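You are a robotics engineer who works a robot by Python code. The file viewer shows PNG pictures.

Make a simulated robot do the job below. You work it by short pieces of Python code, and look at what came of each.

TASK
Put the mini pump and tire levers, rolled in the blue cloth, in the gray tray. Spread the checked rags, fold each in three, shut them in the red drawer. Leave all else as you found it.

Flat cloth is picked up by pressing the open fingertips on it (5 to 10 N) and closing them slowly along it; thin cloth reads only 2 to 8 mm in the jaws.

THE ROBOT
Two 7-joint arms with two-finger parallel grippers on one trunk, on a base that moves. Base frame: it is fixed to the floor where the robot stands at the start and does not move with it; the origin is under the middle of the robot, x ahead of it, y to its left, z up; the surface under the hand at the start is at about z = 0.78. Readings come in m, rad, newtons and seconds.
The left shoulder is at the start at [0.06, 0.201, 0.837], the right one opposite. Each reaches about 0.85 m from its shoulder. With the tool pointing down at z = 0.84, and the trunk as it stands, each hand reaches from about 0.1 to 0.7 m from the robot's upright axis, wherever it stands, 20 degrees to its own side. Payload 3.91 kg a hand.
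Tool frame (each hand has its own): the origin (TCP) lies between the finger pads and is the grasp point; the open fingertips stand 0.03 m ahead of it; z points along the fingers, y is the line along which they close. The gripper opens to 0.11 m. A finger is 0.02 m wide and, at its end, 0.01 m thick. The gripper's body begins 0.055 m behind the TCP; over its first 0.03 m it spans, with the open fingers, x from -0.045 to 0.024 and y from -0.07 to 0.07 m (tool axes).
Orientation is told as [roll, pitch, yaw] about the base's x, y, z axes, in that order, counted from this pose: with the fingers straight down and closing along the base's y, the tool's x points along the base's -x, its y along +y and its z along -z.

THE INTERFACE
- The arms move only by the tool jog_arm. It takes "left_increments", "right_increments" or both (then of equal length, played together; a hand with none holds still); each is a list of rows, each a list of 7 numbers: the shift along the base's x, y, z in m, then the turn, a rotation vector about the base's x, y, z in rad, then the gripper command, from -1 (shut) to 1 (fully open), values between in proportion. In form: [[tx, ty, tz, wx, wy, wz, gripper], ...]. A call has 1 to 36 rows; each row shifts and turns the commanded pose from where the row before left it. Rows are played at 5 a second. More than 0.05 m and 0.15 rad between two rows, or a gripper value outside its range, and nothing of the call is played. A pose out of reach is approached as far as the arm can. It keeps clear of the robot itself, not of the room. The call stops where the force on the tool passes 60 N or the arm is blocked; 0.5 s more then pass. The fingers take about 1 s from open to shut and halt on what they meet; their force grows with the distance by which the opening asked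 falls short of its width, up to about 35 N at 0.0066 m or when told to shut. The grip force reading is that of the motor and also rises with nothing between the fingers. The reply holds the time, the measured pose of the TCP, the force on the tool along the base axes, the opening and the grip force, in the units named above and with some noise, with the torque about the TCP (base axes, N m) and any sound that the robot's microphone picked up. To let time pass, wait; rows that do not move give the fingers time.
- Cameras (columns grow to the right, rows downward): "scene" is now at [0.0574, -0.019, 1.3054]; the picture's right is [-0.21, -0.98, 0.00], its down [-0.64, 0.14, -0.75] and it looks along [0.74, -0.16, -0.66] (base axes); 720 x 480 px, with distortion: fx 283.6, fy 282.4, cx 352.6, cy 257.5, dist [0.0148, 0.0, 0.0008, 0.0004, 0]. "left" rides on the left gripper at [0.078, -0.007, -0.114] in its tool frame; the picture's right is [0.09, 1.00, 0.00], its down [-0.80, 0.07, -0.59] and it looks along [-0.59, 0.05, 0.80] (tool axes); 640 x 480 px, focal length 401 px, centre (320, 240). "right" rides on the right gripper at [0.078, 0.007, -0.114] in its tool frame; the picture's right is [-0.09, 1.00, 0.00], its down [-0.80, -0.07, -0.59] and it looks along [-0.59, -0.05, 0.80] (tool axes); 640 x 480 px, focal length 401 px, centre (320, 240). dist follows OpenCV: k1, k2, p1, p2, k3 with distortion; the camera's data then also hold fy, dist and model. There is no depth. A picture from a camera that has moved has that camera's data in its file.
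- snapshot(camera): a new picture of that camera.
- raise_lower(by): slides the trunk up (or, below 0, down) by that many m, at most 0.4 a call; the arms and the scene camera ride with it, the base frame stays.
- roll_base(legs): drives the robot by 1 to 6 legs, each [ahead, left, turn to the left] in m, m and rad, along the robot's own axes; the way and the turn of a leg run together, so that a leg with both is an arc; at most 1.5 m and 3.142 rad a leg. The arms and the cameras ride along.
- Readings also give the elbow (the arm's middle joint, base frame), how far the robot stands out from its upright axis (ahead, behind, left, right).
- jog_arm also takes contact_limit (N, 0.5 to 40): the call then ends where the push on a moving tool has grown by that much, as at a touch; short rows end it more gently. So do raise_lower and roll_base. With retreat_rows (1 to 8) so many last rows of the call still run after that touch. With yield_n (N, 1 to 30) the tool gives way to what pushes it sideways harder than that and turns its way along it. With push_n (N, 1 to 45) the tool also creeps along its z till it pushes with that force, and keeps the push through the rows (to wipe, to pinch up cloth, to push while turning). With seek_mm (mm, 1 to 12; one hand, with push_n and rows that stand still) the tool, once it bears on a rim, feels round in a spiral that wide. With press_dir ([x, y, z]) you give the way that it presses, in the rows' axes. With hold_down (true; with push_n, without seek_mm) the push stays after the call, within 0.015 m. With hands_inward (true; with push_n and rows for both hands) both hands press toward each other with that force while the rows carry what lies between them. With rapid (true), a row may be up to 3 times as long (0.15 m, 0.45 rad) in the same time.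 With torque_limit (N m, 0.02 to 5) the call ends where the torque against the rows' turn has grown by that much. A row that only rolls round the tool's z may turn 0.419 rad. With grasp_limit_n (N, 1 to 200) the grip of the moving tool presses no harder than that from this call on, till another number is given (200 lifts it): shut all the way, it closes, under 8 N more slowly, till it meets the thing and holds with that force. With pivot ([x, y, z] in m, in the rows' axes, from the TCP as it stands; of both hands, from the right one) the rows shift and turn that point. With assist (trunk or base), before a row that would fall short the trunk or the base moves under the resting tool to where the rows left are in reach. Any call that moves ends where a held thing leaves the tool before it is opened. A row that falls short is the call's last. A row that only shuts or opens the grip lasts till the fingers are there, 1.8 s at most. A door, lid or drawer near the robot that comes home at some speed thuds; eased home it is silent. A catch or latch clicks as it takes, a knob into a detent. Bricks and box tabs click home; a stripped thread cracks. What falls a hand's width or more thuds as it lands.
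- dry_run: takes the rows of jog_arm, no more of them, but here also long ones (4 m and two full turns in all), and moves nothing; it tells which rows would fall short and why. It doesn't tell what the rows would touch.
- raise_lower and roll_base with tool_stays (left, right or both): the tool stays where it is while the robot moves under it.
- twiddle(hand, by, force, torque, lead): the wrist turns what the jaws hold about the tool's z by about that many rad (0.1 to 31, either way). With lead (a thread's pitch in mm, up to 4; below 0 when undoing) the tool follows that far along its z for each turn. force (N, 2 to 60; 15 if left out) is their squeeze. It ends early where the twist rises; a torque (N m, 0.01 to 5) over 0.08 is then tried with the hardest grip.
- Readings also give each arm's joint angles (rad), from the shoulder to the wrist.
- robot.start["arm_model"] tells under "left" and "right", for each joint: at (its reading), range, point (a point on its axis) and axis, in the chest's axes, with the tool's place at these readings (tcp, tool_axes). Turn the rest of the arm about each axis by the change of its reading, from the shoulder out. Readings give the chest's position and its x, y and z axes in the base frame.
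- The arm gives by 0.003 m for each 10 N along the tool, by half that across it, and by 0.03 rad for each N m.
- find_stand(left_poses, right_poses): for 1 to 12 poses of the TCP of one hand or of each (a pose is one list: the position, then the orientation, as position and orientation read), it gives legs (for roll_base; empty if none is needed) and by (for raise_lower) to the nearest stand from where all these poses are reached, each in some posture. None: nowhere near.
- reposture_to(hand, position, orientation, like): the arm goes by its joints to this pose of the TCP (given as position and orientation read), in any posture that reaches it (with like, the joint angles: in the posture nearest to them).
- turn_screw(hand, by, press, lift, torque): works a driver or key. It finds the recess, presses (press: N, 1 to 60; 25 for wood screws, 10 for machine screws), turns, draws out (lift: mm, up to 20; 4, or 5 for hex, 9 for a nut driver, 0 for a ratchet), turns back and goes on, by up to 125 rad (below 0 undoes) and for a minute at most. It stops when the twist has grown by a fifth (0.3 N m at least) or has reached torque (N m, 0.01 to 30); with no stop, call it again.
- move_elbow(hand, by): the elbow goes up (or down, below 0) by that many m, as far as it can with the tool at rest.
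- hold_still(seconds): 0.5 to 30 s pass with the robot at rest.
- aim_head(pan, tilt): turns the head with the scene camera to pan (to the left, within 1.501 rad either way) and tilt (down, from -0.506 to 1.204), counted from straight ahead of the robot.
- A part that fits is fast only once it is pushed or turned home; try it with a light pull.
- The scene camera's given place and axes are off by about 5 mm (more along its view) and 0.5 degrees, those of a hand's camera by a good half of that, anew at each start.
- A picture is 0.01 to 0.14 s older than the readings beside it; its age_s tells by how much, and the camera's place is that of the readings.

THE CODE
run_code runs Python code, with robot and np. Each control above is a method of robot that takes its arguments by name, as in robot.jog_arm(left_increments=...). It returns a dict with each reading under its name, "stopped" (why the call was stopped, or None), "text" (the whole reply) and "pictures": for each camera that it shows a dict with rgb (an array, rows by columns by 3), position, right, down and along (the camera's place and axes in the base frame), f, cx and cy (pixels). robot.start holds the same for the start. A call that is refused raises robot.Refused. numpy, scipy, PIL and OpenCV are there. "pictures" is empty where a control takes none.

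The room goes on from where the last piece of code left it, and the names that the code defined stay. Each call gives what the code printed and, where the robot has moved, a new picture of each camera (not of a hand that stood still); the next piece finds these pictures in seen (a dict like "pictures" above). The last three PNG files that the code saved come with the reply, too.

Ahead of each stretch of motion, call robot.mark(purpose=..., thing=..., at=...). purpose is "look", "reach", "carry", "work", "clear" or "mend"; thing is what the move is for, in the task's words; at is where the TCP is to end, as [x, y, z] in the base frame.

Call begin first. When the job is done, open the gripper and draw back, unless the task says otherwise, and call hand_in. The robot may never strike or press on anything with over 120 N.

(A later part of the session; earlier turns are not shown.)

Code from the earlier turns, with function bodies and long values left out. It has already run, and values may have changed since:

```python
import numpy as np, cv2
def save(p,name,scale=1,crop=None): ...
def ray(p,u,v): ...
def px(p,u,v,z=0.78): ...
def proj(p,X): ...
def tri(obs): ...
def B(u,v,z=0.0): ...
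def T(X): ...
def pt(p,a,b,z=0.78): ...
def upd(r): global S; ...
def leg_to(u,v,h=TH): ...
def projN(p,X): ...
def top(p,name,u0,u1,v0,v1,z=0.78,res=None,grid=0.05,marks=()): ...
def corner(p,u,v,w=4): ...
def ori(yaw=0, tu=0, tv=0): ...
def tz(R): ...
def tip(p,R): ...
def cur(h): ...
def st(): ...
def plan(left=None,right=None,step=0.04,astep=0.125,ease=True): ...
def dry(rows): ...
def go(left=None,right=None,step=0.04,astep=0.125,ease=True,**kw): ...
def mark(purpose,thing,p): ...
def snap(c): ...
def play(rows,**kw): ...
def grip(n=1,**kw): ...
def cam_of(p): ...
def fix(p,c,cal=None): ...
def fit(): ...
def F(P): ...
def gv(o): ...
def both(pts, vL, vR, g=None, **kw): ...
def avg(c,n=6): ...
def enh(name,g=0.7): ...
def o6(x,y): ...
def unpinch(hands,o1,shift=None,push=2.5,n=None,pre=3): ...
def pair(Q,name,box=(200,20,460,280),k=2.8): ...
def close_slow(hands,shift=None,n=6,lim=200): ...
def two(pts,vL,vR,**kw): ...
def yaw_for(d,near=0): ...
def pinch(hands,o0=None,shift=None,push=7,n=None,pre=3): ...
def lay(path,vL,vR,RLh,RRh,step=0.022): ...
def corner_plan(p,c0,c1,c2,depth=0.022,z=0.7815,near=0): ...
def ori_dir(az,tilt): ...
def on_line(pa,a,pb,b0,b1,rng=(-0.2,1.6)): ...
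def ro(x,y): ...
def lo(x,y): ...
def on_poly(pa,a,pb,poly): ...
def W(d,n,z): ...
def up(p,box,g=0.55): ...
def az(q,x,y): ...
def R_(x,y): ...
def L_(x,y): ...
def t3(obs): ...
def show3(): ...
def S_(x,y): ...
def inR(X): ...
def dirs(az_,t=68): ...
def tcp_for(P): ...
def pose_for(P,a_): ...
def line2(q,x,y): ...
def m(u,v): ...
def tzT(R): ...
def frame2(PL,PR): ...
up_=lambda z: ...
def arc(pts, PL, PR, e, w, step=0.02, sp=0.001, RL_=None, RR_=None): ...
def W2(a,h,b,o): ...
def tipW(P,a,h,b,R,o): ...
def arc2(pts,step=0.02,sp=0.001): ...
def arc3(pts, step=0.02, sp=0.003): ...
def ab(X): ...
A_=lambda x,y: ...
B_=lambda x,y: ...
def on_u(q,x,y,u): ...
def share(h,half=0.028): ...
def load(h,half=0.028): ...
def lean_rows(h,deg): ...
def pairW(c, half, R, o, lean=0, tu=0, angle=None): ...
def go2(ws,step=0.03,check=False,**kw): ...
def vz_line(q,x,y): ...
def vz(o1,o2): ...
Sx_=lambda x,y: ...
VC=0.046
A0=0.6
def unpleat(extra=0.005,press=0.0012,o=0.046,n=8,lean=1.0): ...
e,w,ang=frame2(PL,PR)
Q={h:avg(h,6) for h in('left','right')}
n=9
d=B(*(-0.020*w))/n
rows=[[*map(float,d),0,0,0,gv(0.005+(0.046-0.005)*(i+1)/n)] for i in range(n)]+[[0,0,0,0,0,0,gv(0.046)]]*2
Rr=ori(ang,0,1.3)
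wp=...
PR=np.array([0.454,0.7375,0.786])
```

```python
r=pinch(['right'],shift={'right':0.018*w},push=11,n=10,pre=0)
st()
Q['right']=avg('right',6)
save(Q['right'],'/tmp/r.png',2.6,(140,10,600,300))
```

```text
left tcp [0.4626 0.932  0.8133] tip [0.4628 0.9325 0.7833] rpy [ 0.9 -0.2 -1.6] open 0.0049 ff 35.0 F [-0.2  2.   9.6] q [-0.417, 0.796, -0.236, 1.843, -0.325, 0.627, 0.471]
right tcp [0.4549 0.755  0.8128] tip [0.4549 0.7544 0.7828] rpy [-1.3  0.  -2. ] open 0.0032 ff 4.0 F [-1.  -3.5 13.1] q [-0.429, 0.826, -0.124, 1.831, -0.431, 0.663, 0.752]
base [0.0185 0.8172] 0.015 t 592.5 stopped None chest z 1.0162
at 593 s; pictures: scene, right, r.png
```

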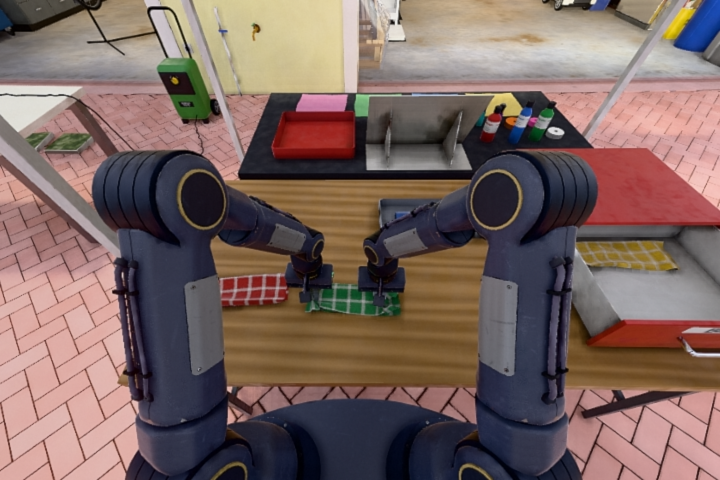

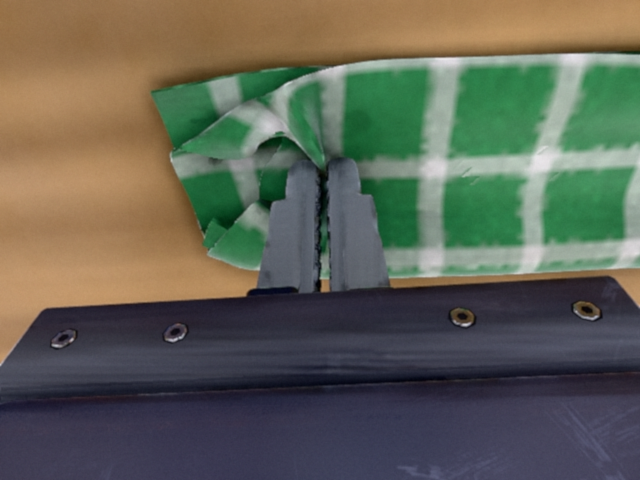

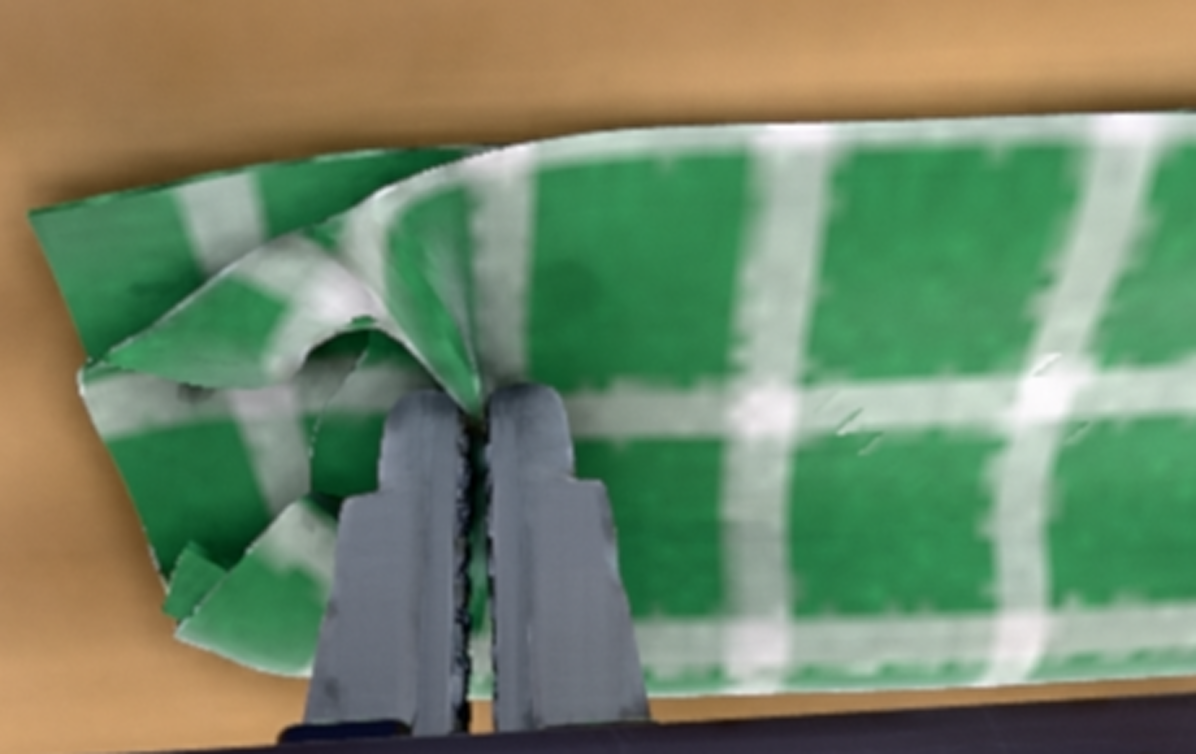

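```python
mark('mend','green checked rag',tip(PR,Rr)-up_(0.003))
n=9;d=B(*(-0.020*w))/n; rv=B(np.radians(0.9),0,0)/3
rows=[[*map(float,d),*map(float,rv*(i<3)),gv(0.005+(0.046-0.005)*(i+1)/n)] for i in range(n)]+[[0,0,0,0,0,0,gv(0.046)]]*2
r=play({'right':rows},push_n=8); st(); print(load('right'))
Q['right']=avg('right',6)
save(Q['right'],'/tmp/r.png',2.6,(140,10,600,300))
```

```text
left tcp [0.4627 0.932  0.8133] tip [0.4628 0.9324 0.7833] rpy [ 0.8 -0.2 -1.7] open 0.0049 ff 35.5 F [-0.4  0.7  9.5] q [-0.417, 0.794, -0.236, 1.843, -0.323, 0.627, 0.471]
right tcp [0.4534 0.7382 0.8133] tip [0.4536 0.7381 0.7833] rpy [-0.1 -0.4 -1.9] open 0.0448 ff 0.1 F [0.6 4.1 8.9] q [-0.384, 0.791, -0.124, 1.869, -0.436, 0.628, 0.71]
base [0.0185 0.8172] 0.015 t 594.9 stopped None chest z 1.0162
(np.float64(1.2479295026022732), np.float64(7.652070497397727))
at 595 s; pictures: scene, right, r.png
```

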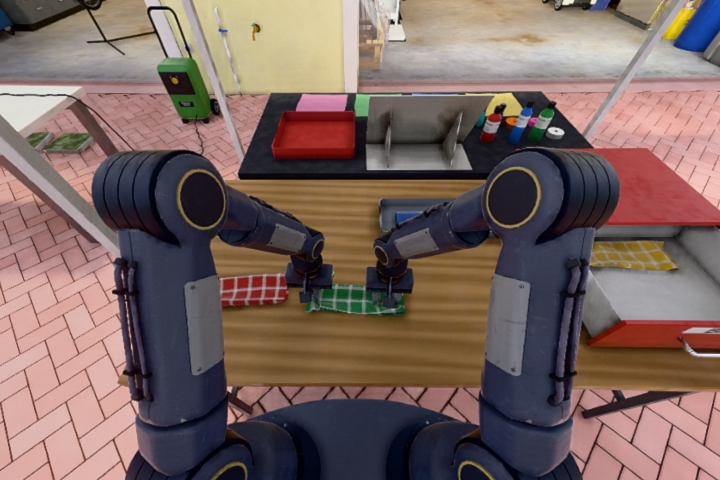

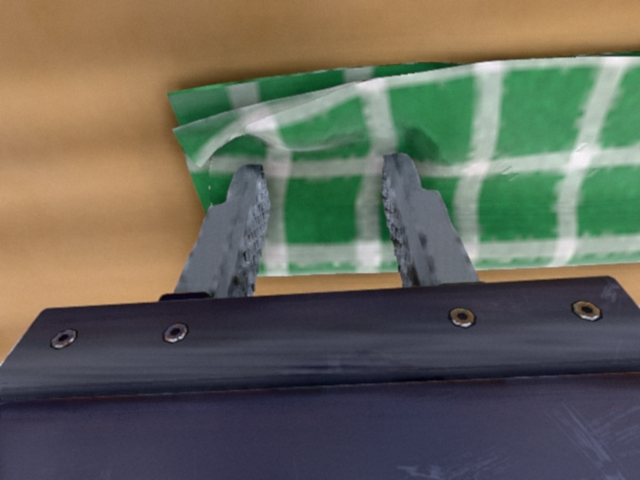

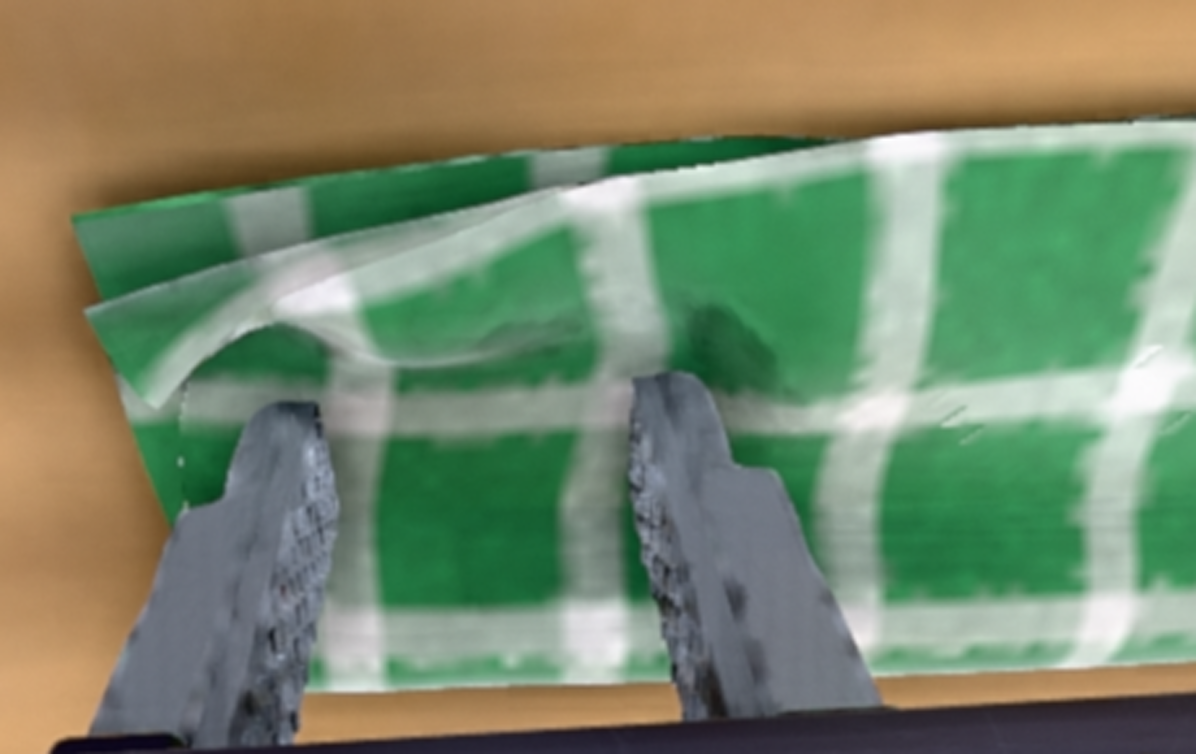

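```python
Rr=ori(ang,0,0.85)
PR=np.array([0.455,0.7375,0.7865])
mark('mend','green checked rag',tip(PR,Rr))
o=np.array([0,0.003,0.0022])
wp=[(tip(o+[0.454,0.738,0.7885],Rr),Rr,0.046),(tip(o+[0.426,0.737,0.7872],Rr),Rr,0.046),(tip(o+[0.424,0.737,0.803],Rr),Rr,0.046),(tip(o+[0.453,0.7375,0.804],Rr),Rr,0.046),(tip(o+PR,Rr),Rr,0.046)]
go(right=wp,step=[0.008,0.008,0.015,0.02,0.01]); st()
r=play({'right':[[0,0,0,0,0,0,gv(0.046)]]*5},push_n=15); st(); print(load('right'))
Q['right']=avg('right',6)
save(Q['right'],'/tmp/r.png',2.6,(140,10,600,300))
```

```text
left tcp [0.4627 0.932  0.8133] tip [0.4629 0.9325 0.7833] rpy [ 0.9 -0.2 -1.7] open 0.0049 ff 35.1 F [-0.3  1.6  9.1] q [-0.417, 0.794, -0.236, 1.843, -0.325, 0.627, 0.471]
right tcp [0.4543 0.7388 0.8158] tip [0.4541 0.7381 0.7858] rpy [-1.3  0.3 -1.9] open 0.0455 ff 0.0 F [-0.8 -0.2  0.5] q [-0.401, 0.796, -0.133, 1.854, -0.429, 0.661, 0.712]
base [0.0185 0.8172] 0.015 t 597.3 stopped None chest z 1.0161
left tcp [0.4627 0.932  0.8133] tip [0.4629 0.9325 0.7833] rpy [ 0.9 -0.2 -1.7] open 0.0049 ff 34.9 F [-0.3  2.  10.4] q [-0.415, 0.798, -0.236, 1.841, -0.323, 0.628, 0.471]
right tcp [0.4546 0.7389 0.8132] tip [0.4545 0.7383 0.7832] rpy [-1.1  0.2 -1.8] open 0.0455 ff 0.1 F [-2.6 -2.7 16.1] q [-0.398, 0.803, -0.133, 1.85, -0.429, 0.653, 0.71]
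base [0.0184 0.8172] 0.015 t 598.5 stopped None chest z 1.0162
(np.float64(11.101341941827153), np.float64(4.998658058172849))
at 599 s; pictures: scene, r.png
```

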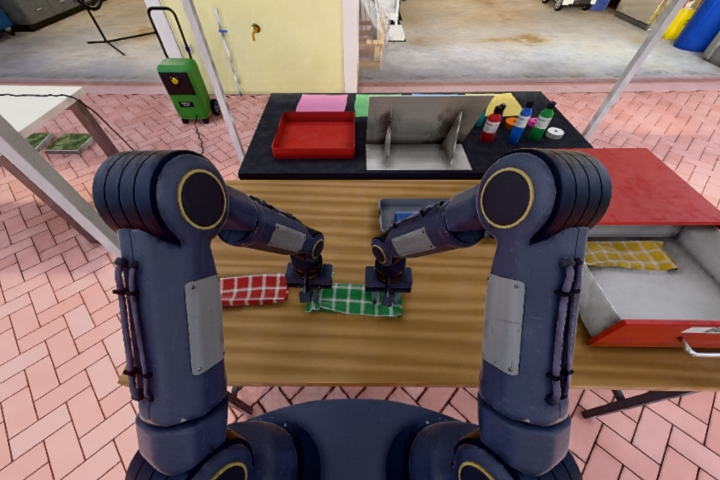

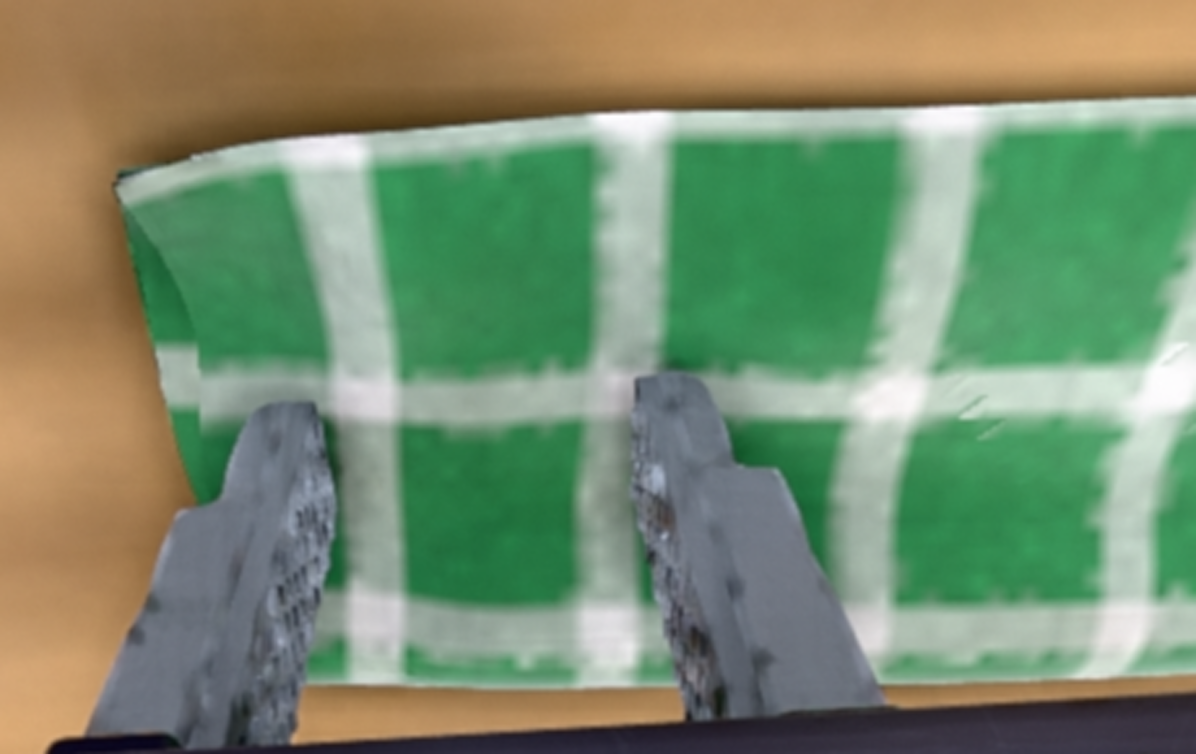

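```python
mark('work','green checked rag',tip(PR,Rr)-up_(0.003))
r=play({'right':lean_rows('right',1.0)},push_n=15); st(); print(load('right'))
```

```text
left tcp [0.4627 0.932  0.8133] tip [0.4629 0.9325 0.7833] rpy [ 0.9 -0.2 -1.7] open 0.0049 ff 35.2 F [-0.2  1.6  9.6] q [-0.415, 0.796, -0.236, 1.841, -0.323, 0.628, 0.471]
right tcp [0.4546 0.7385 0.8132] tip [0.4545 0.7382 0.7832] rpy [-0.5  0.2 -1.9] open 0.0455 ff 0.4 F [-2.6 -1.6 15.2] q [-0.387, 0.799, -0.127, 1.854, -0.424, 0.648, 0.702]
base [0.0185 0.8172] 0.015 t 599.3 stopped None chest z 1.0162
(np.float64(3.9366627710020996), np.float64(11.2633372289979))
at 599 s; pictures: scene
```

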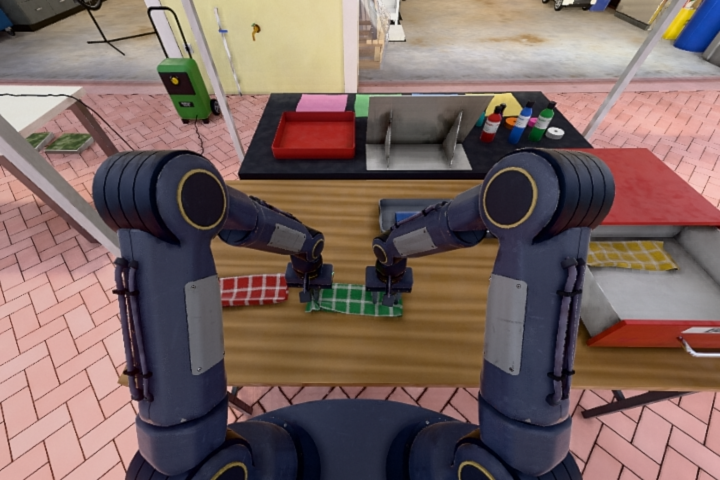

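```python
r=play({'right':lean_rows('right',-0.35)},push_n=16); print(load('right'))
a,b=load('right')
if min(a,b)>5.5:
    r=pinch(['right'],shift={'right':0.018*w},push=16,n=12,pre=0)
st()
Q['right']=avg('right',6)
save(Q['right'],'/tmp/r.png',2.6,(140,10,600,300))
```

```text
(np.float64(6.094429850167712), np.float64(9.205570149832289))
left tcp [0.4626 0.932  0.8133] tip [0.4628 0.9325 0.7833] rpy [ 0.9 -0.2 -1.6] open 0.0049 ff 35.0 F [0.  1.8 9.3] q [-0.415, 0.796, -0.236, 1.841, -0.325, 0.627, 0.471]
right tcp [0.4554 0.7548 0.813 ] tip [0.4554 0.7544 0.783 ] rpy [-0.8  0.  -2.1] open 0.0032 ff 8.7 F [-0.5 -4.3 16.9] q [-0.426, 0.824, -0.127, 1.831, -0.417, 0.656, 0.738]
base [0.0185 0.8172] 0.015 t 603.3 stopped None chest z 1.0162
at 603 s; pictures: scene, right, r.png
```

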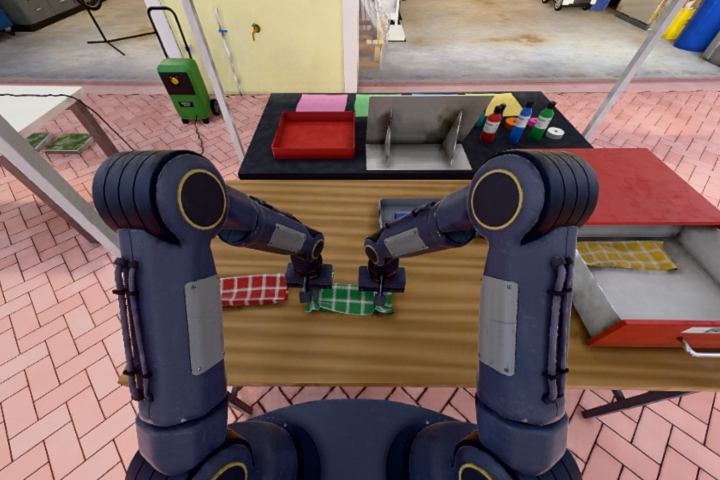

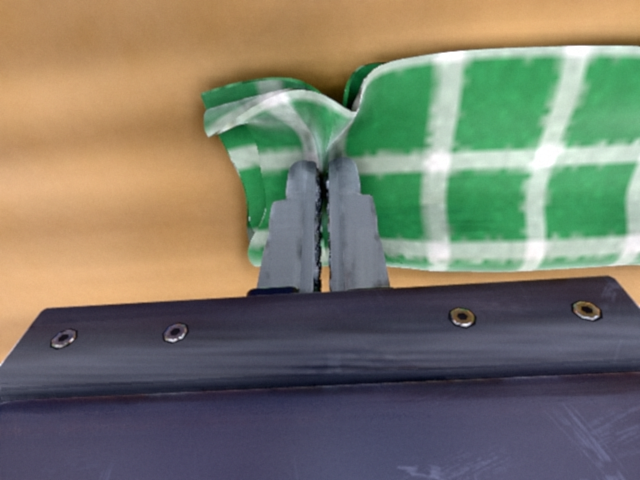

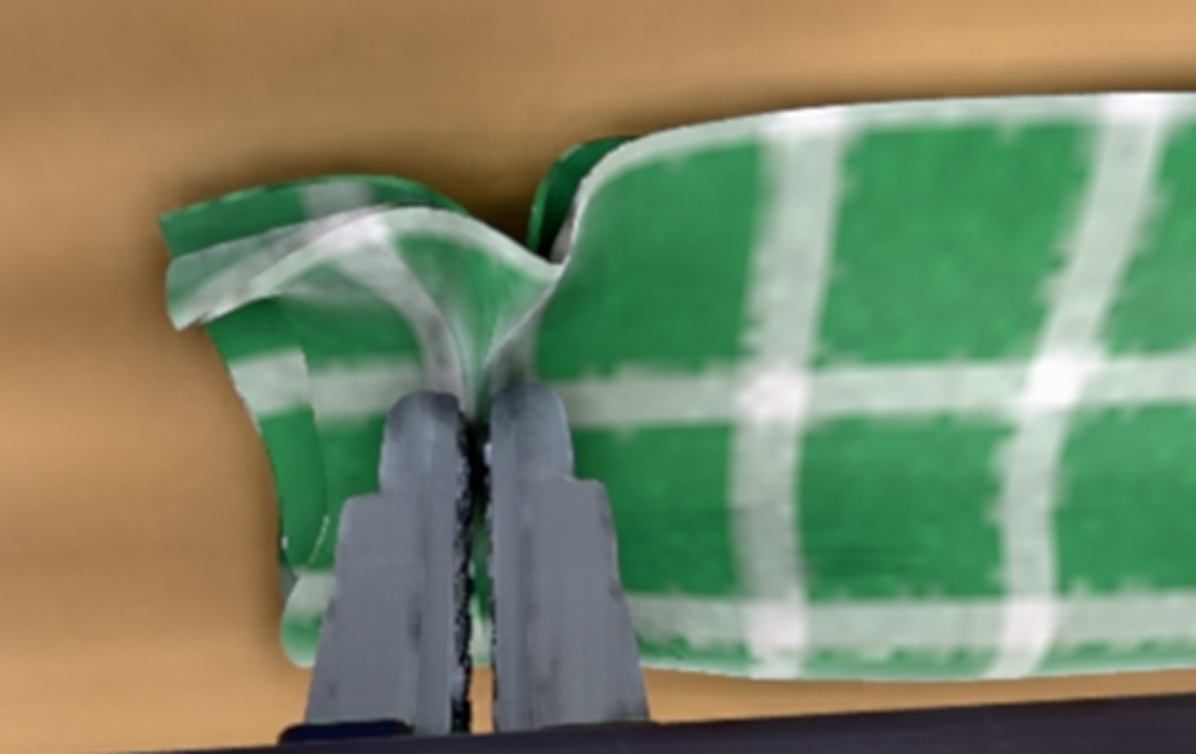

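```python
tl=cur('left')[0]+0.03*tz(cur('left')[1]);tr=cur('right')[0]+0.03*tz(cur('right')[1])
c=(tl+tr)/2;half=np.linalg.norm((tl-tr)[:2])/2;e,w,ang=frame2(tl,tr);print(c,half,ang)
mark('carry','green checked rag',(0.46,0.932,0.995))
go2([pairW((c[0],c[1],0.83),half-0.001,None,0,0.9,0,ang)],step=0.012)
st()
Q={h:avg(h,4) for h in('left','right')}
pair(Q,'/tmp/q.png',(120,0,520,300),1.9)
p=avg('scene',6); save(p,'/tmp/s.png',6,(280,240,430,335))
```

```text
[0.4591 0.8434 0.7832] 0.0891271624687125 -2.3839944589986817
left tcp [0.4623 0.9311 0.8567] tip [0.4623 0.9316 0.8267] rpy [ 0.8 -0.  -2.6] open 0.0049 ff 35.0 F [ 0.4  0.2 -0.4] q [-0.443, 0.691, -0.22, 1.834, -0.314, 0.749, 0.447]
right tcp [0.4545 0.7571 0.854 ] tip [0.4544 0.7569 0.824 ] rpy [-0.4  0.3 -2.1] open 0.0028 ff 7.3 F [-0.8 -0.2  0.2] q [-0.443, 0.726, -0.103, 1.826, -0.386, 0.764, 0.717]
base [0.0185 0.8172] 0.015 t 604.8 stopped None chest z 1.016
at 605 s; pictures: scene, right, left, q.png, s.png
```

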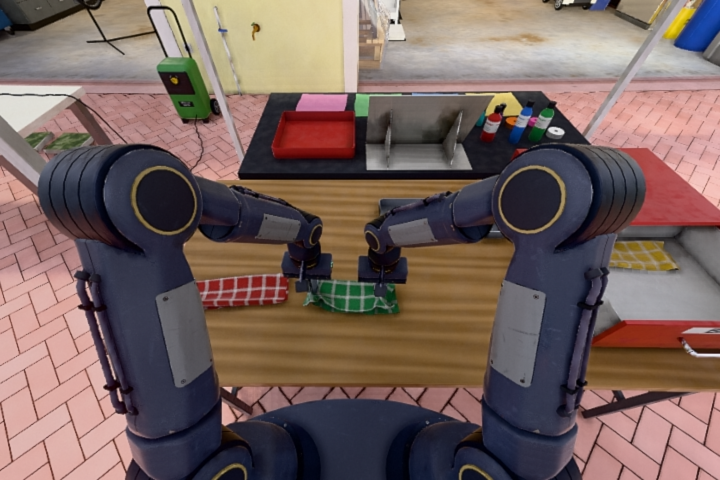

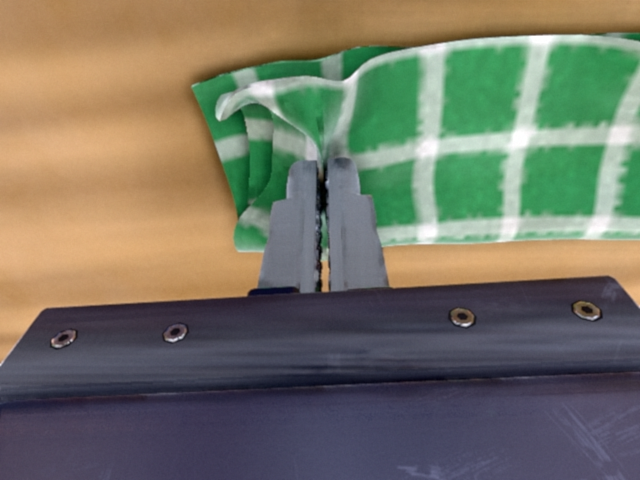

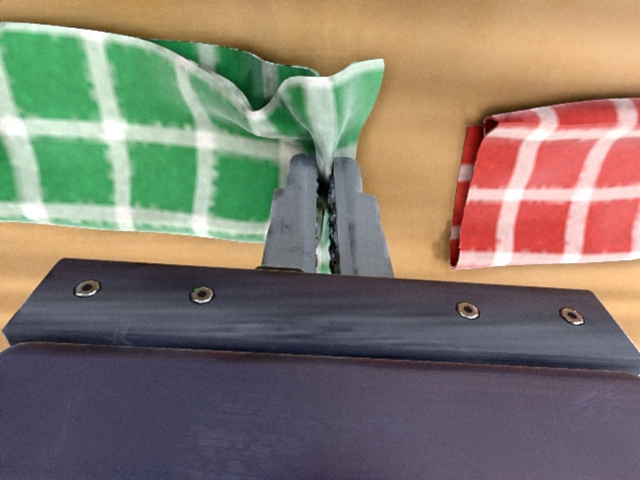

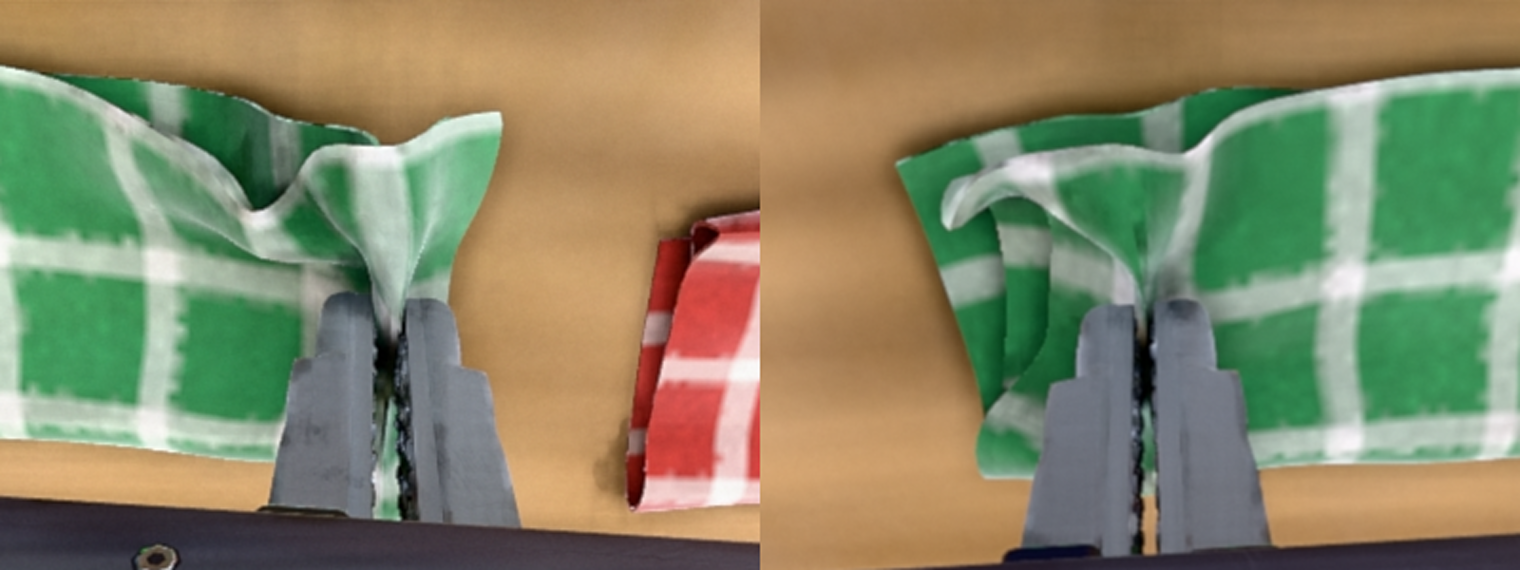

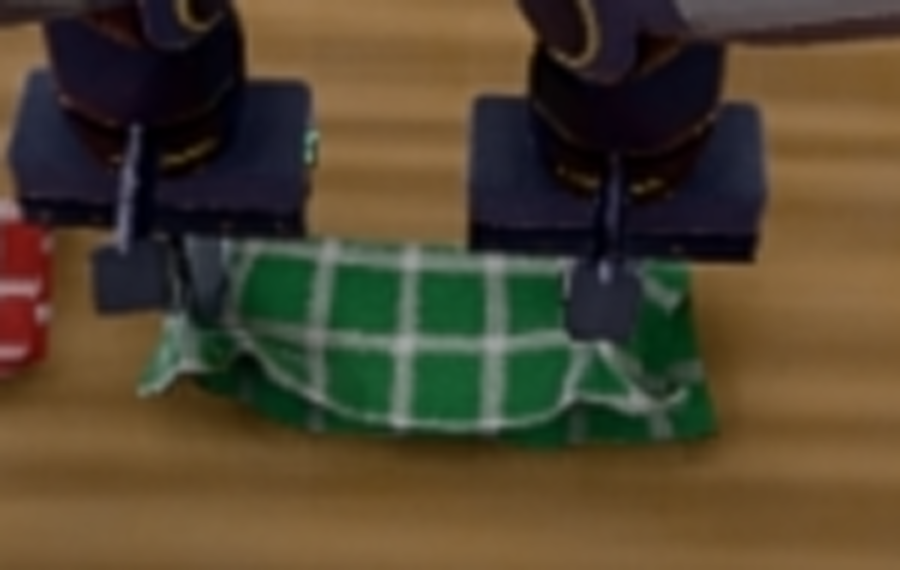

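```python
go2([pairW((c[0],c[1],0.865),half+0.001,None,0,0.9,0,ang)],step=0.012)
st()
Q={h:avg(h,4) for h in('left','right')}
pair(Q,'/tmp/q.png',(120,0,520,300),1.9)
p=avg('scene',6); save(p,'/tmp/s.png',6,(280,240,430,335))
```

```text
left tcp [0.4625 0.9331 0.8948] tip [0.4624 0.9335 0.8648] rpy [ 0.8  0.1 -2.6] open 0.0049 ff 35.0 F [ 0.4  0.1 -0.7] q [-0.463, 0.611, -0.213, 1.81, -0.304, 0.857, 0.435]
right tcp [0.4556 0.754  0.8952] tip [0.4554 0.7535 0.8652] rpy [-0.9  0.3 -2.6] open 0.0028 ff 6.9 F [-0.6 -0.1  0.4] q [-0.464, 0.642, -0.094, 1.796, -0.365, 0.885, 0.705]
base [0.0185 0.8172] 0.015 t 606.2 stopped None chest z 1.016
at 606 s; pictures: scene, right, left, q.png, s.png
```

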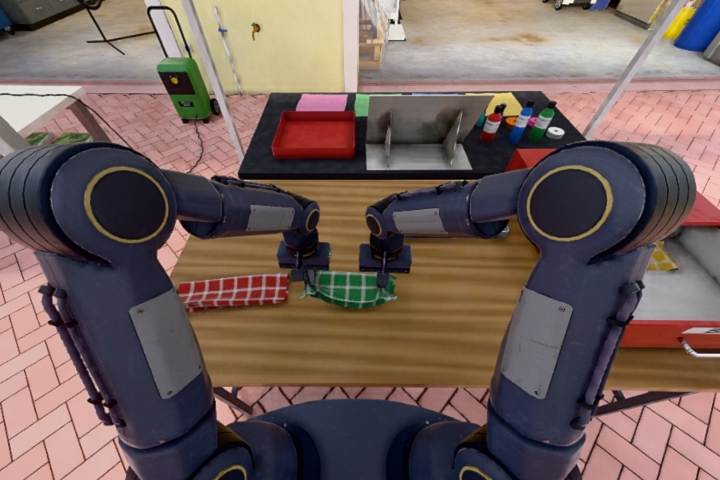

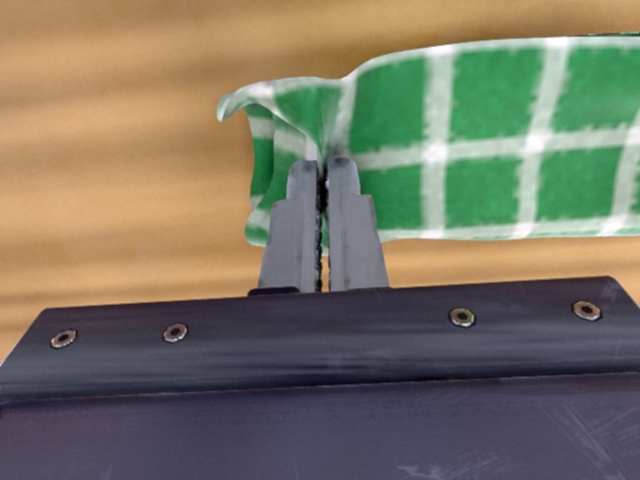

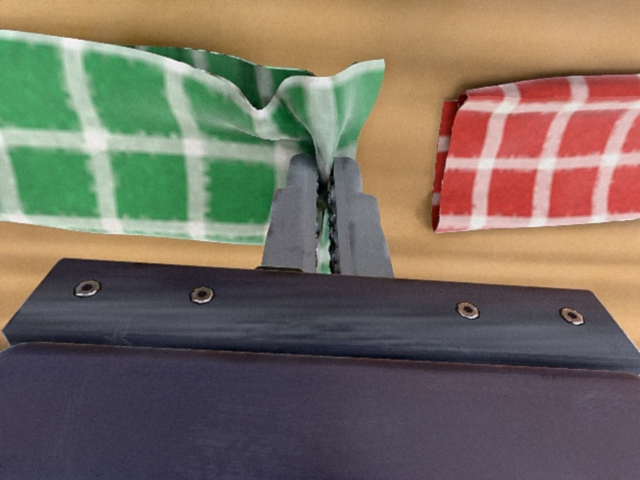

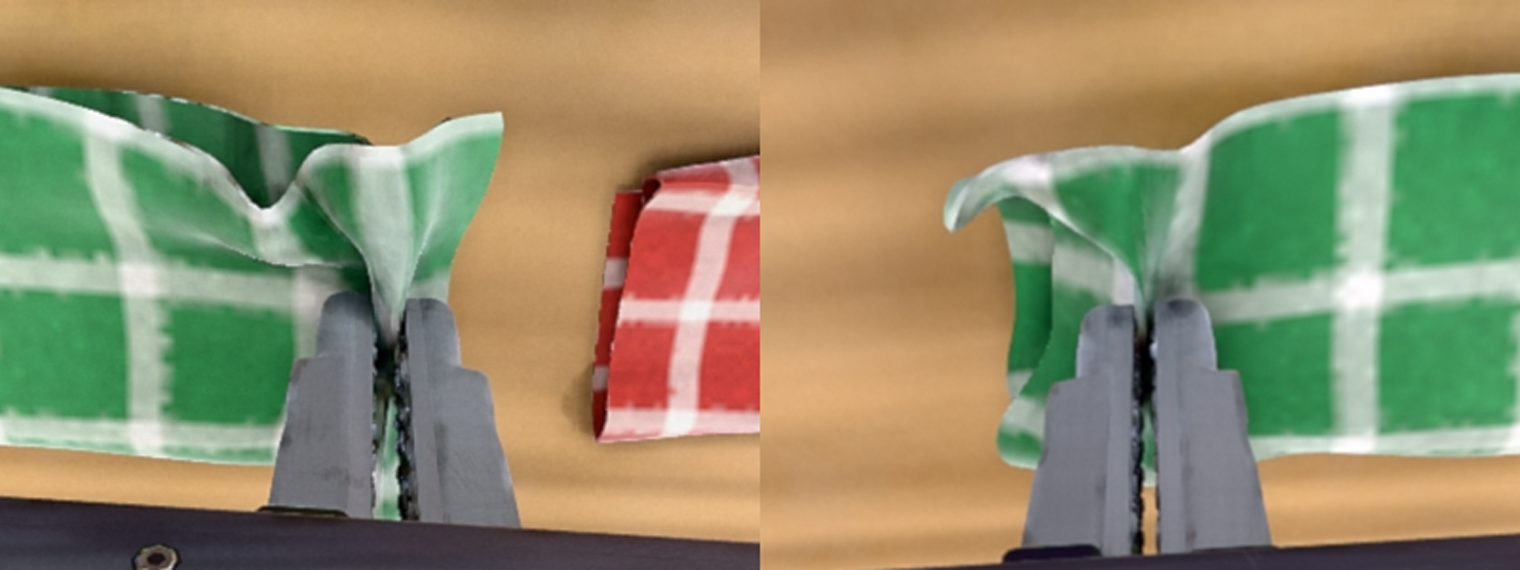

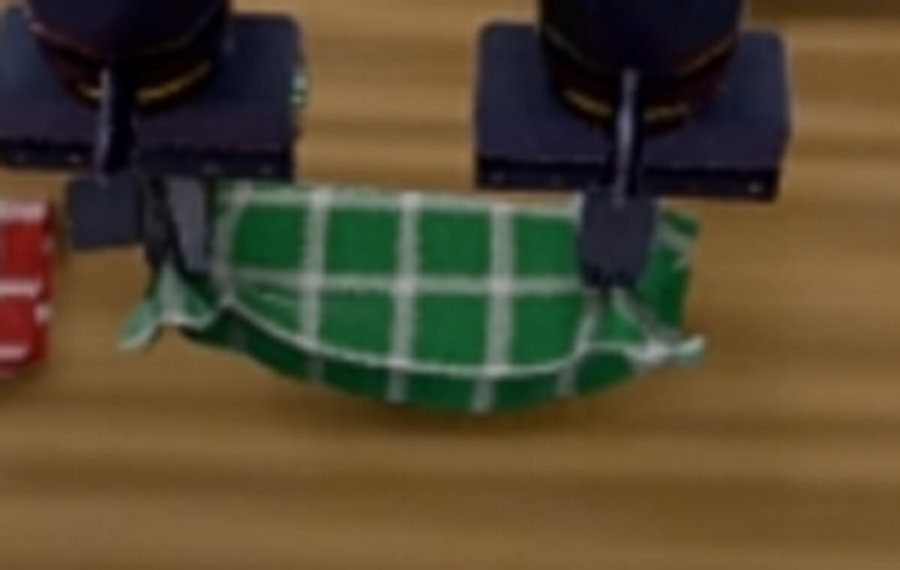

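```python
hf=half+0.001
mark('carry','green checked rag',(0.505,VC+hf,0.835))
r=go2([pairW((0.45,0.84,0.95),hf,None,0,0.9,0,-1.0),pairW((0.418,0.82,1.045),hf,None,0,0.9,0,A0+0.6)],step=0.03,check=True)
st()
p=avg('scene',6); save(p,'/tmp/s.png',5,(260,200,450,335))
Q={h:avg(h,4) for h in('left','right')}
pair(Q,'/tmp/q.png',(120,0,520,300),1.9)
```

```text
every row is in reach
left tcp [0.4169 0.9092 1.0751] tip [0.4168 0.9099 1.0451] rpy [1.4 0.  1.3] open 0.0049 ff 34.9 F [ 0.5  0.4 -0.8] q [-0.675, 0.312, -0.162, 1.639, -0.279, 1.391, 0.6]
right tcp [0.4198 0.7296 1.0746] tip [0.42   0.7291 1.0446] rpy [-0.9 -0.3  1.1] open 0.0024 ff 6.2 F [-0.8 -0.   0. ] q [-0.553, 0.29, -0.033, 1.655, -0.316, 1.388, 0.602]
base [0.0185 0.8172] 0.015 t 608.4 stopped None chest z 1.016
at 609 s; pictures: scene, right, left, s.png, q.png
```

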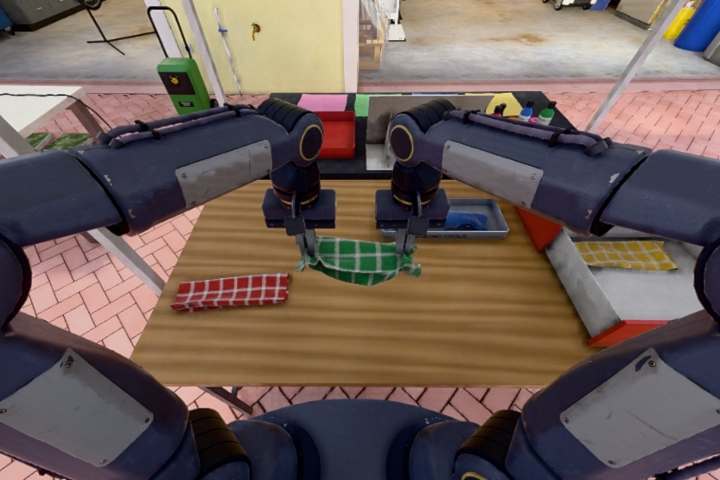

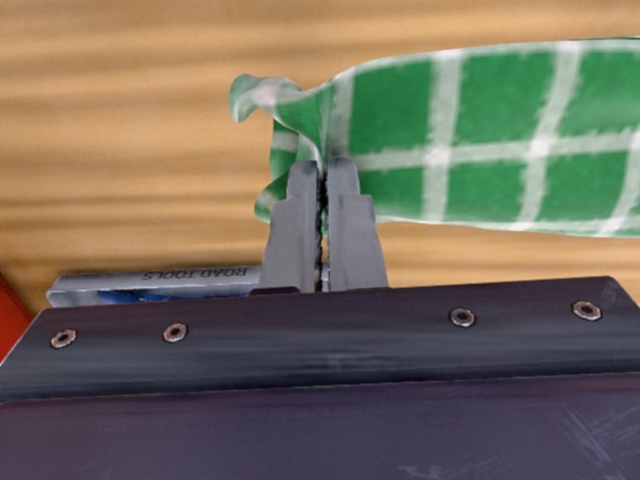

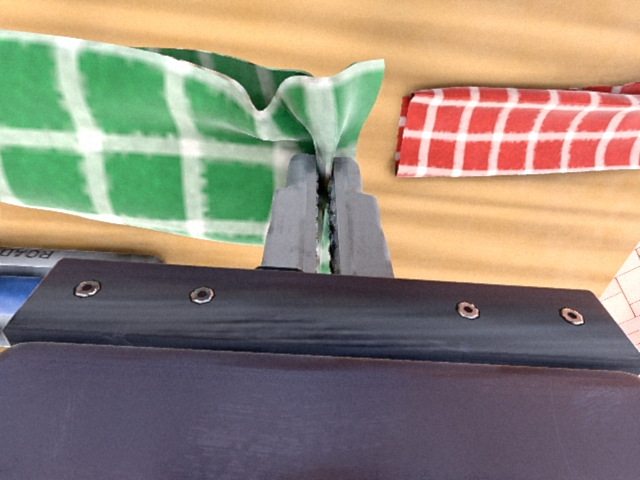

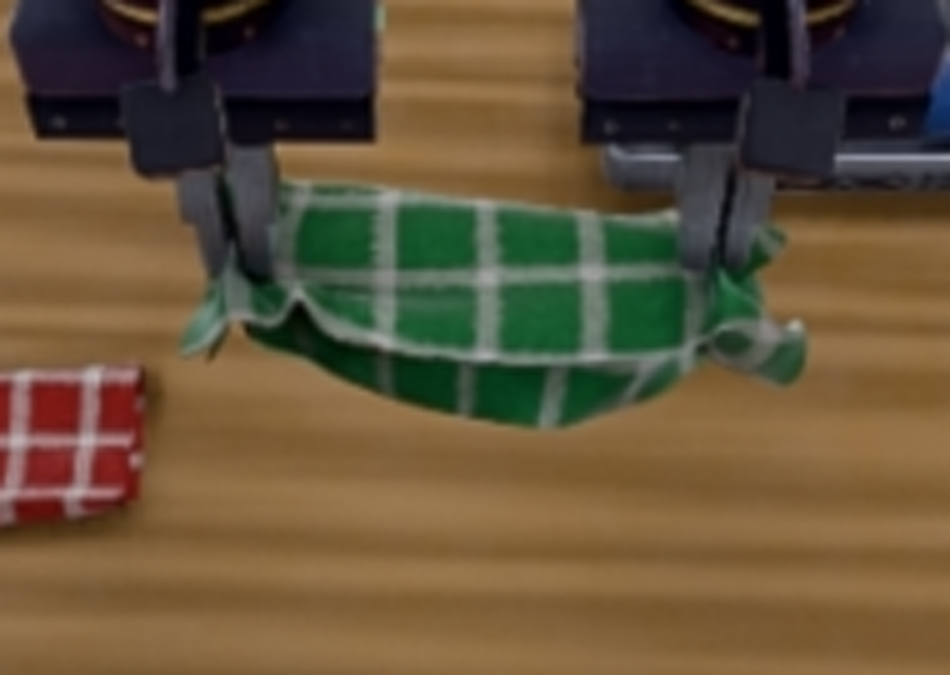

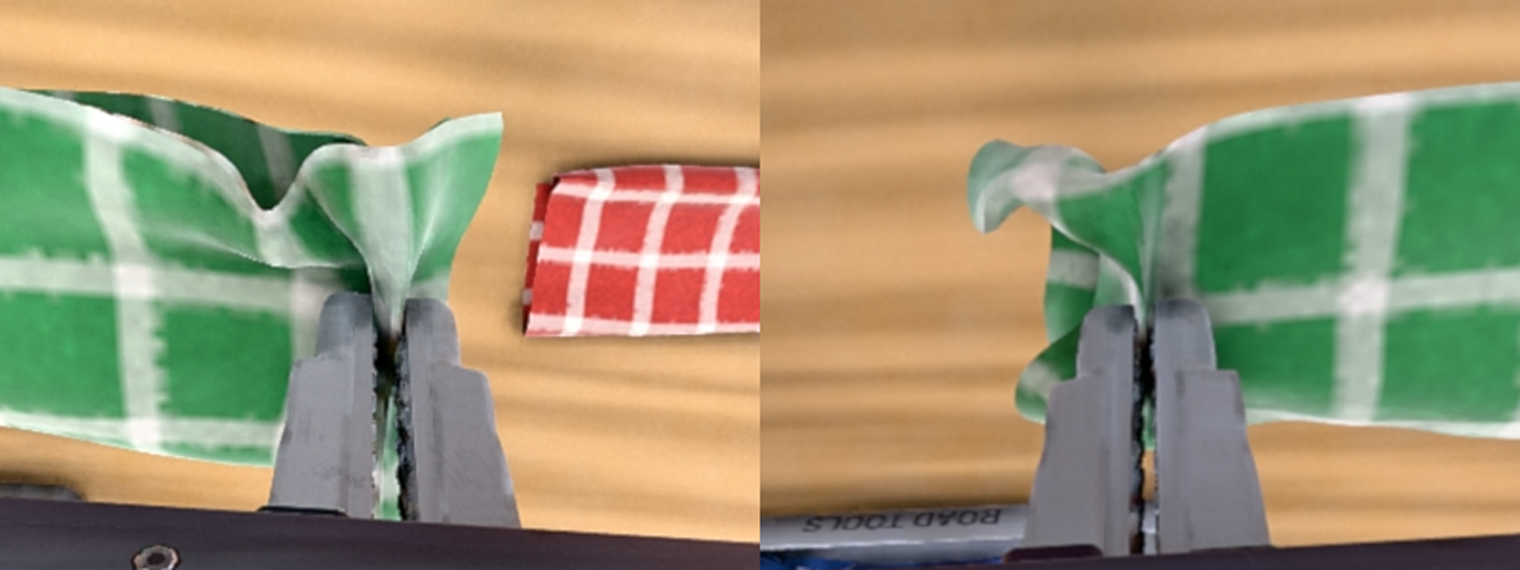

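```python
r=upd(robot.roll_base(legs=[leg_to(0.025,0.022)])); print(r['stopped']); st()
p=avg('scene',6); save(p,'/tmp/s.png',4,(230,200,480,360))
Q={h:avg(h,4) for h in('left','right')}
pair(Q,'/tmp/q.png',(120,0,520,300),1.9)
```

```text
None
left tcp [0.4219 0.1015 1.0746] tip [0.4219 0.1022 1.0446] rpy [ 1.3  0.  -0.1] open 0.0049 ff 35.1 F [ 0.3  0.3 -0.6] q [-0.674, 0.312, -0.164, 1.639, -0.279, 1.389, 0.6]
right tcp [ 0.4205 -0.0781  1.0742] tip [ 0.4206 -0.0785  1.0442] rpy [-0.9 -0.3 -0.3] open 0.0024 ff 6.5 F [-0.6 -0.1  0.5] q [-0.553, 0.291, -0.033, 1.655, -0.316, 1.388, 0.602]
base [0.0233 0.0202] -0.006 t 613.4 stopped None chest z 1.0161
at 614 s; pictures: scene, right, left, s.png, q.png
```

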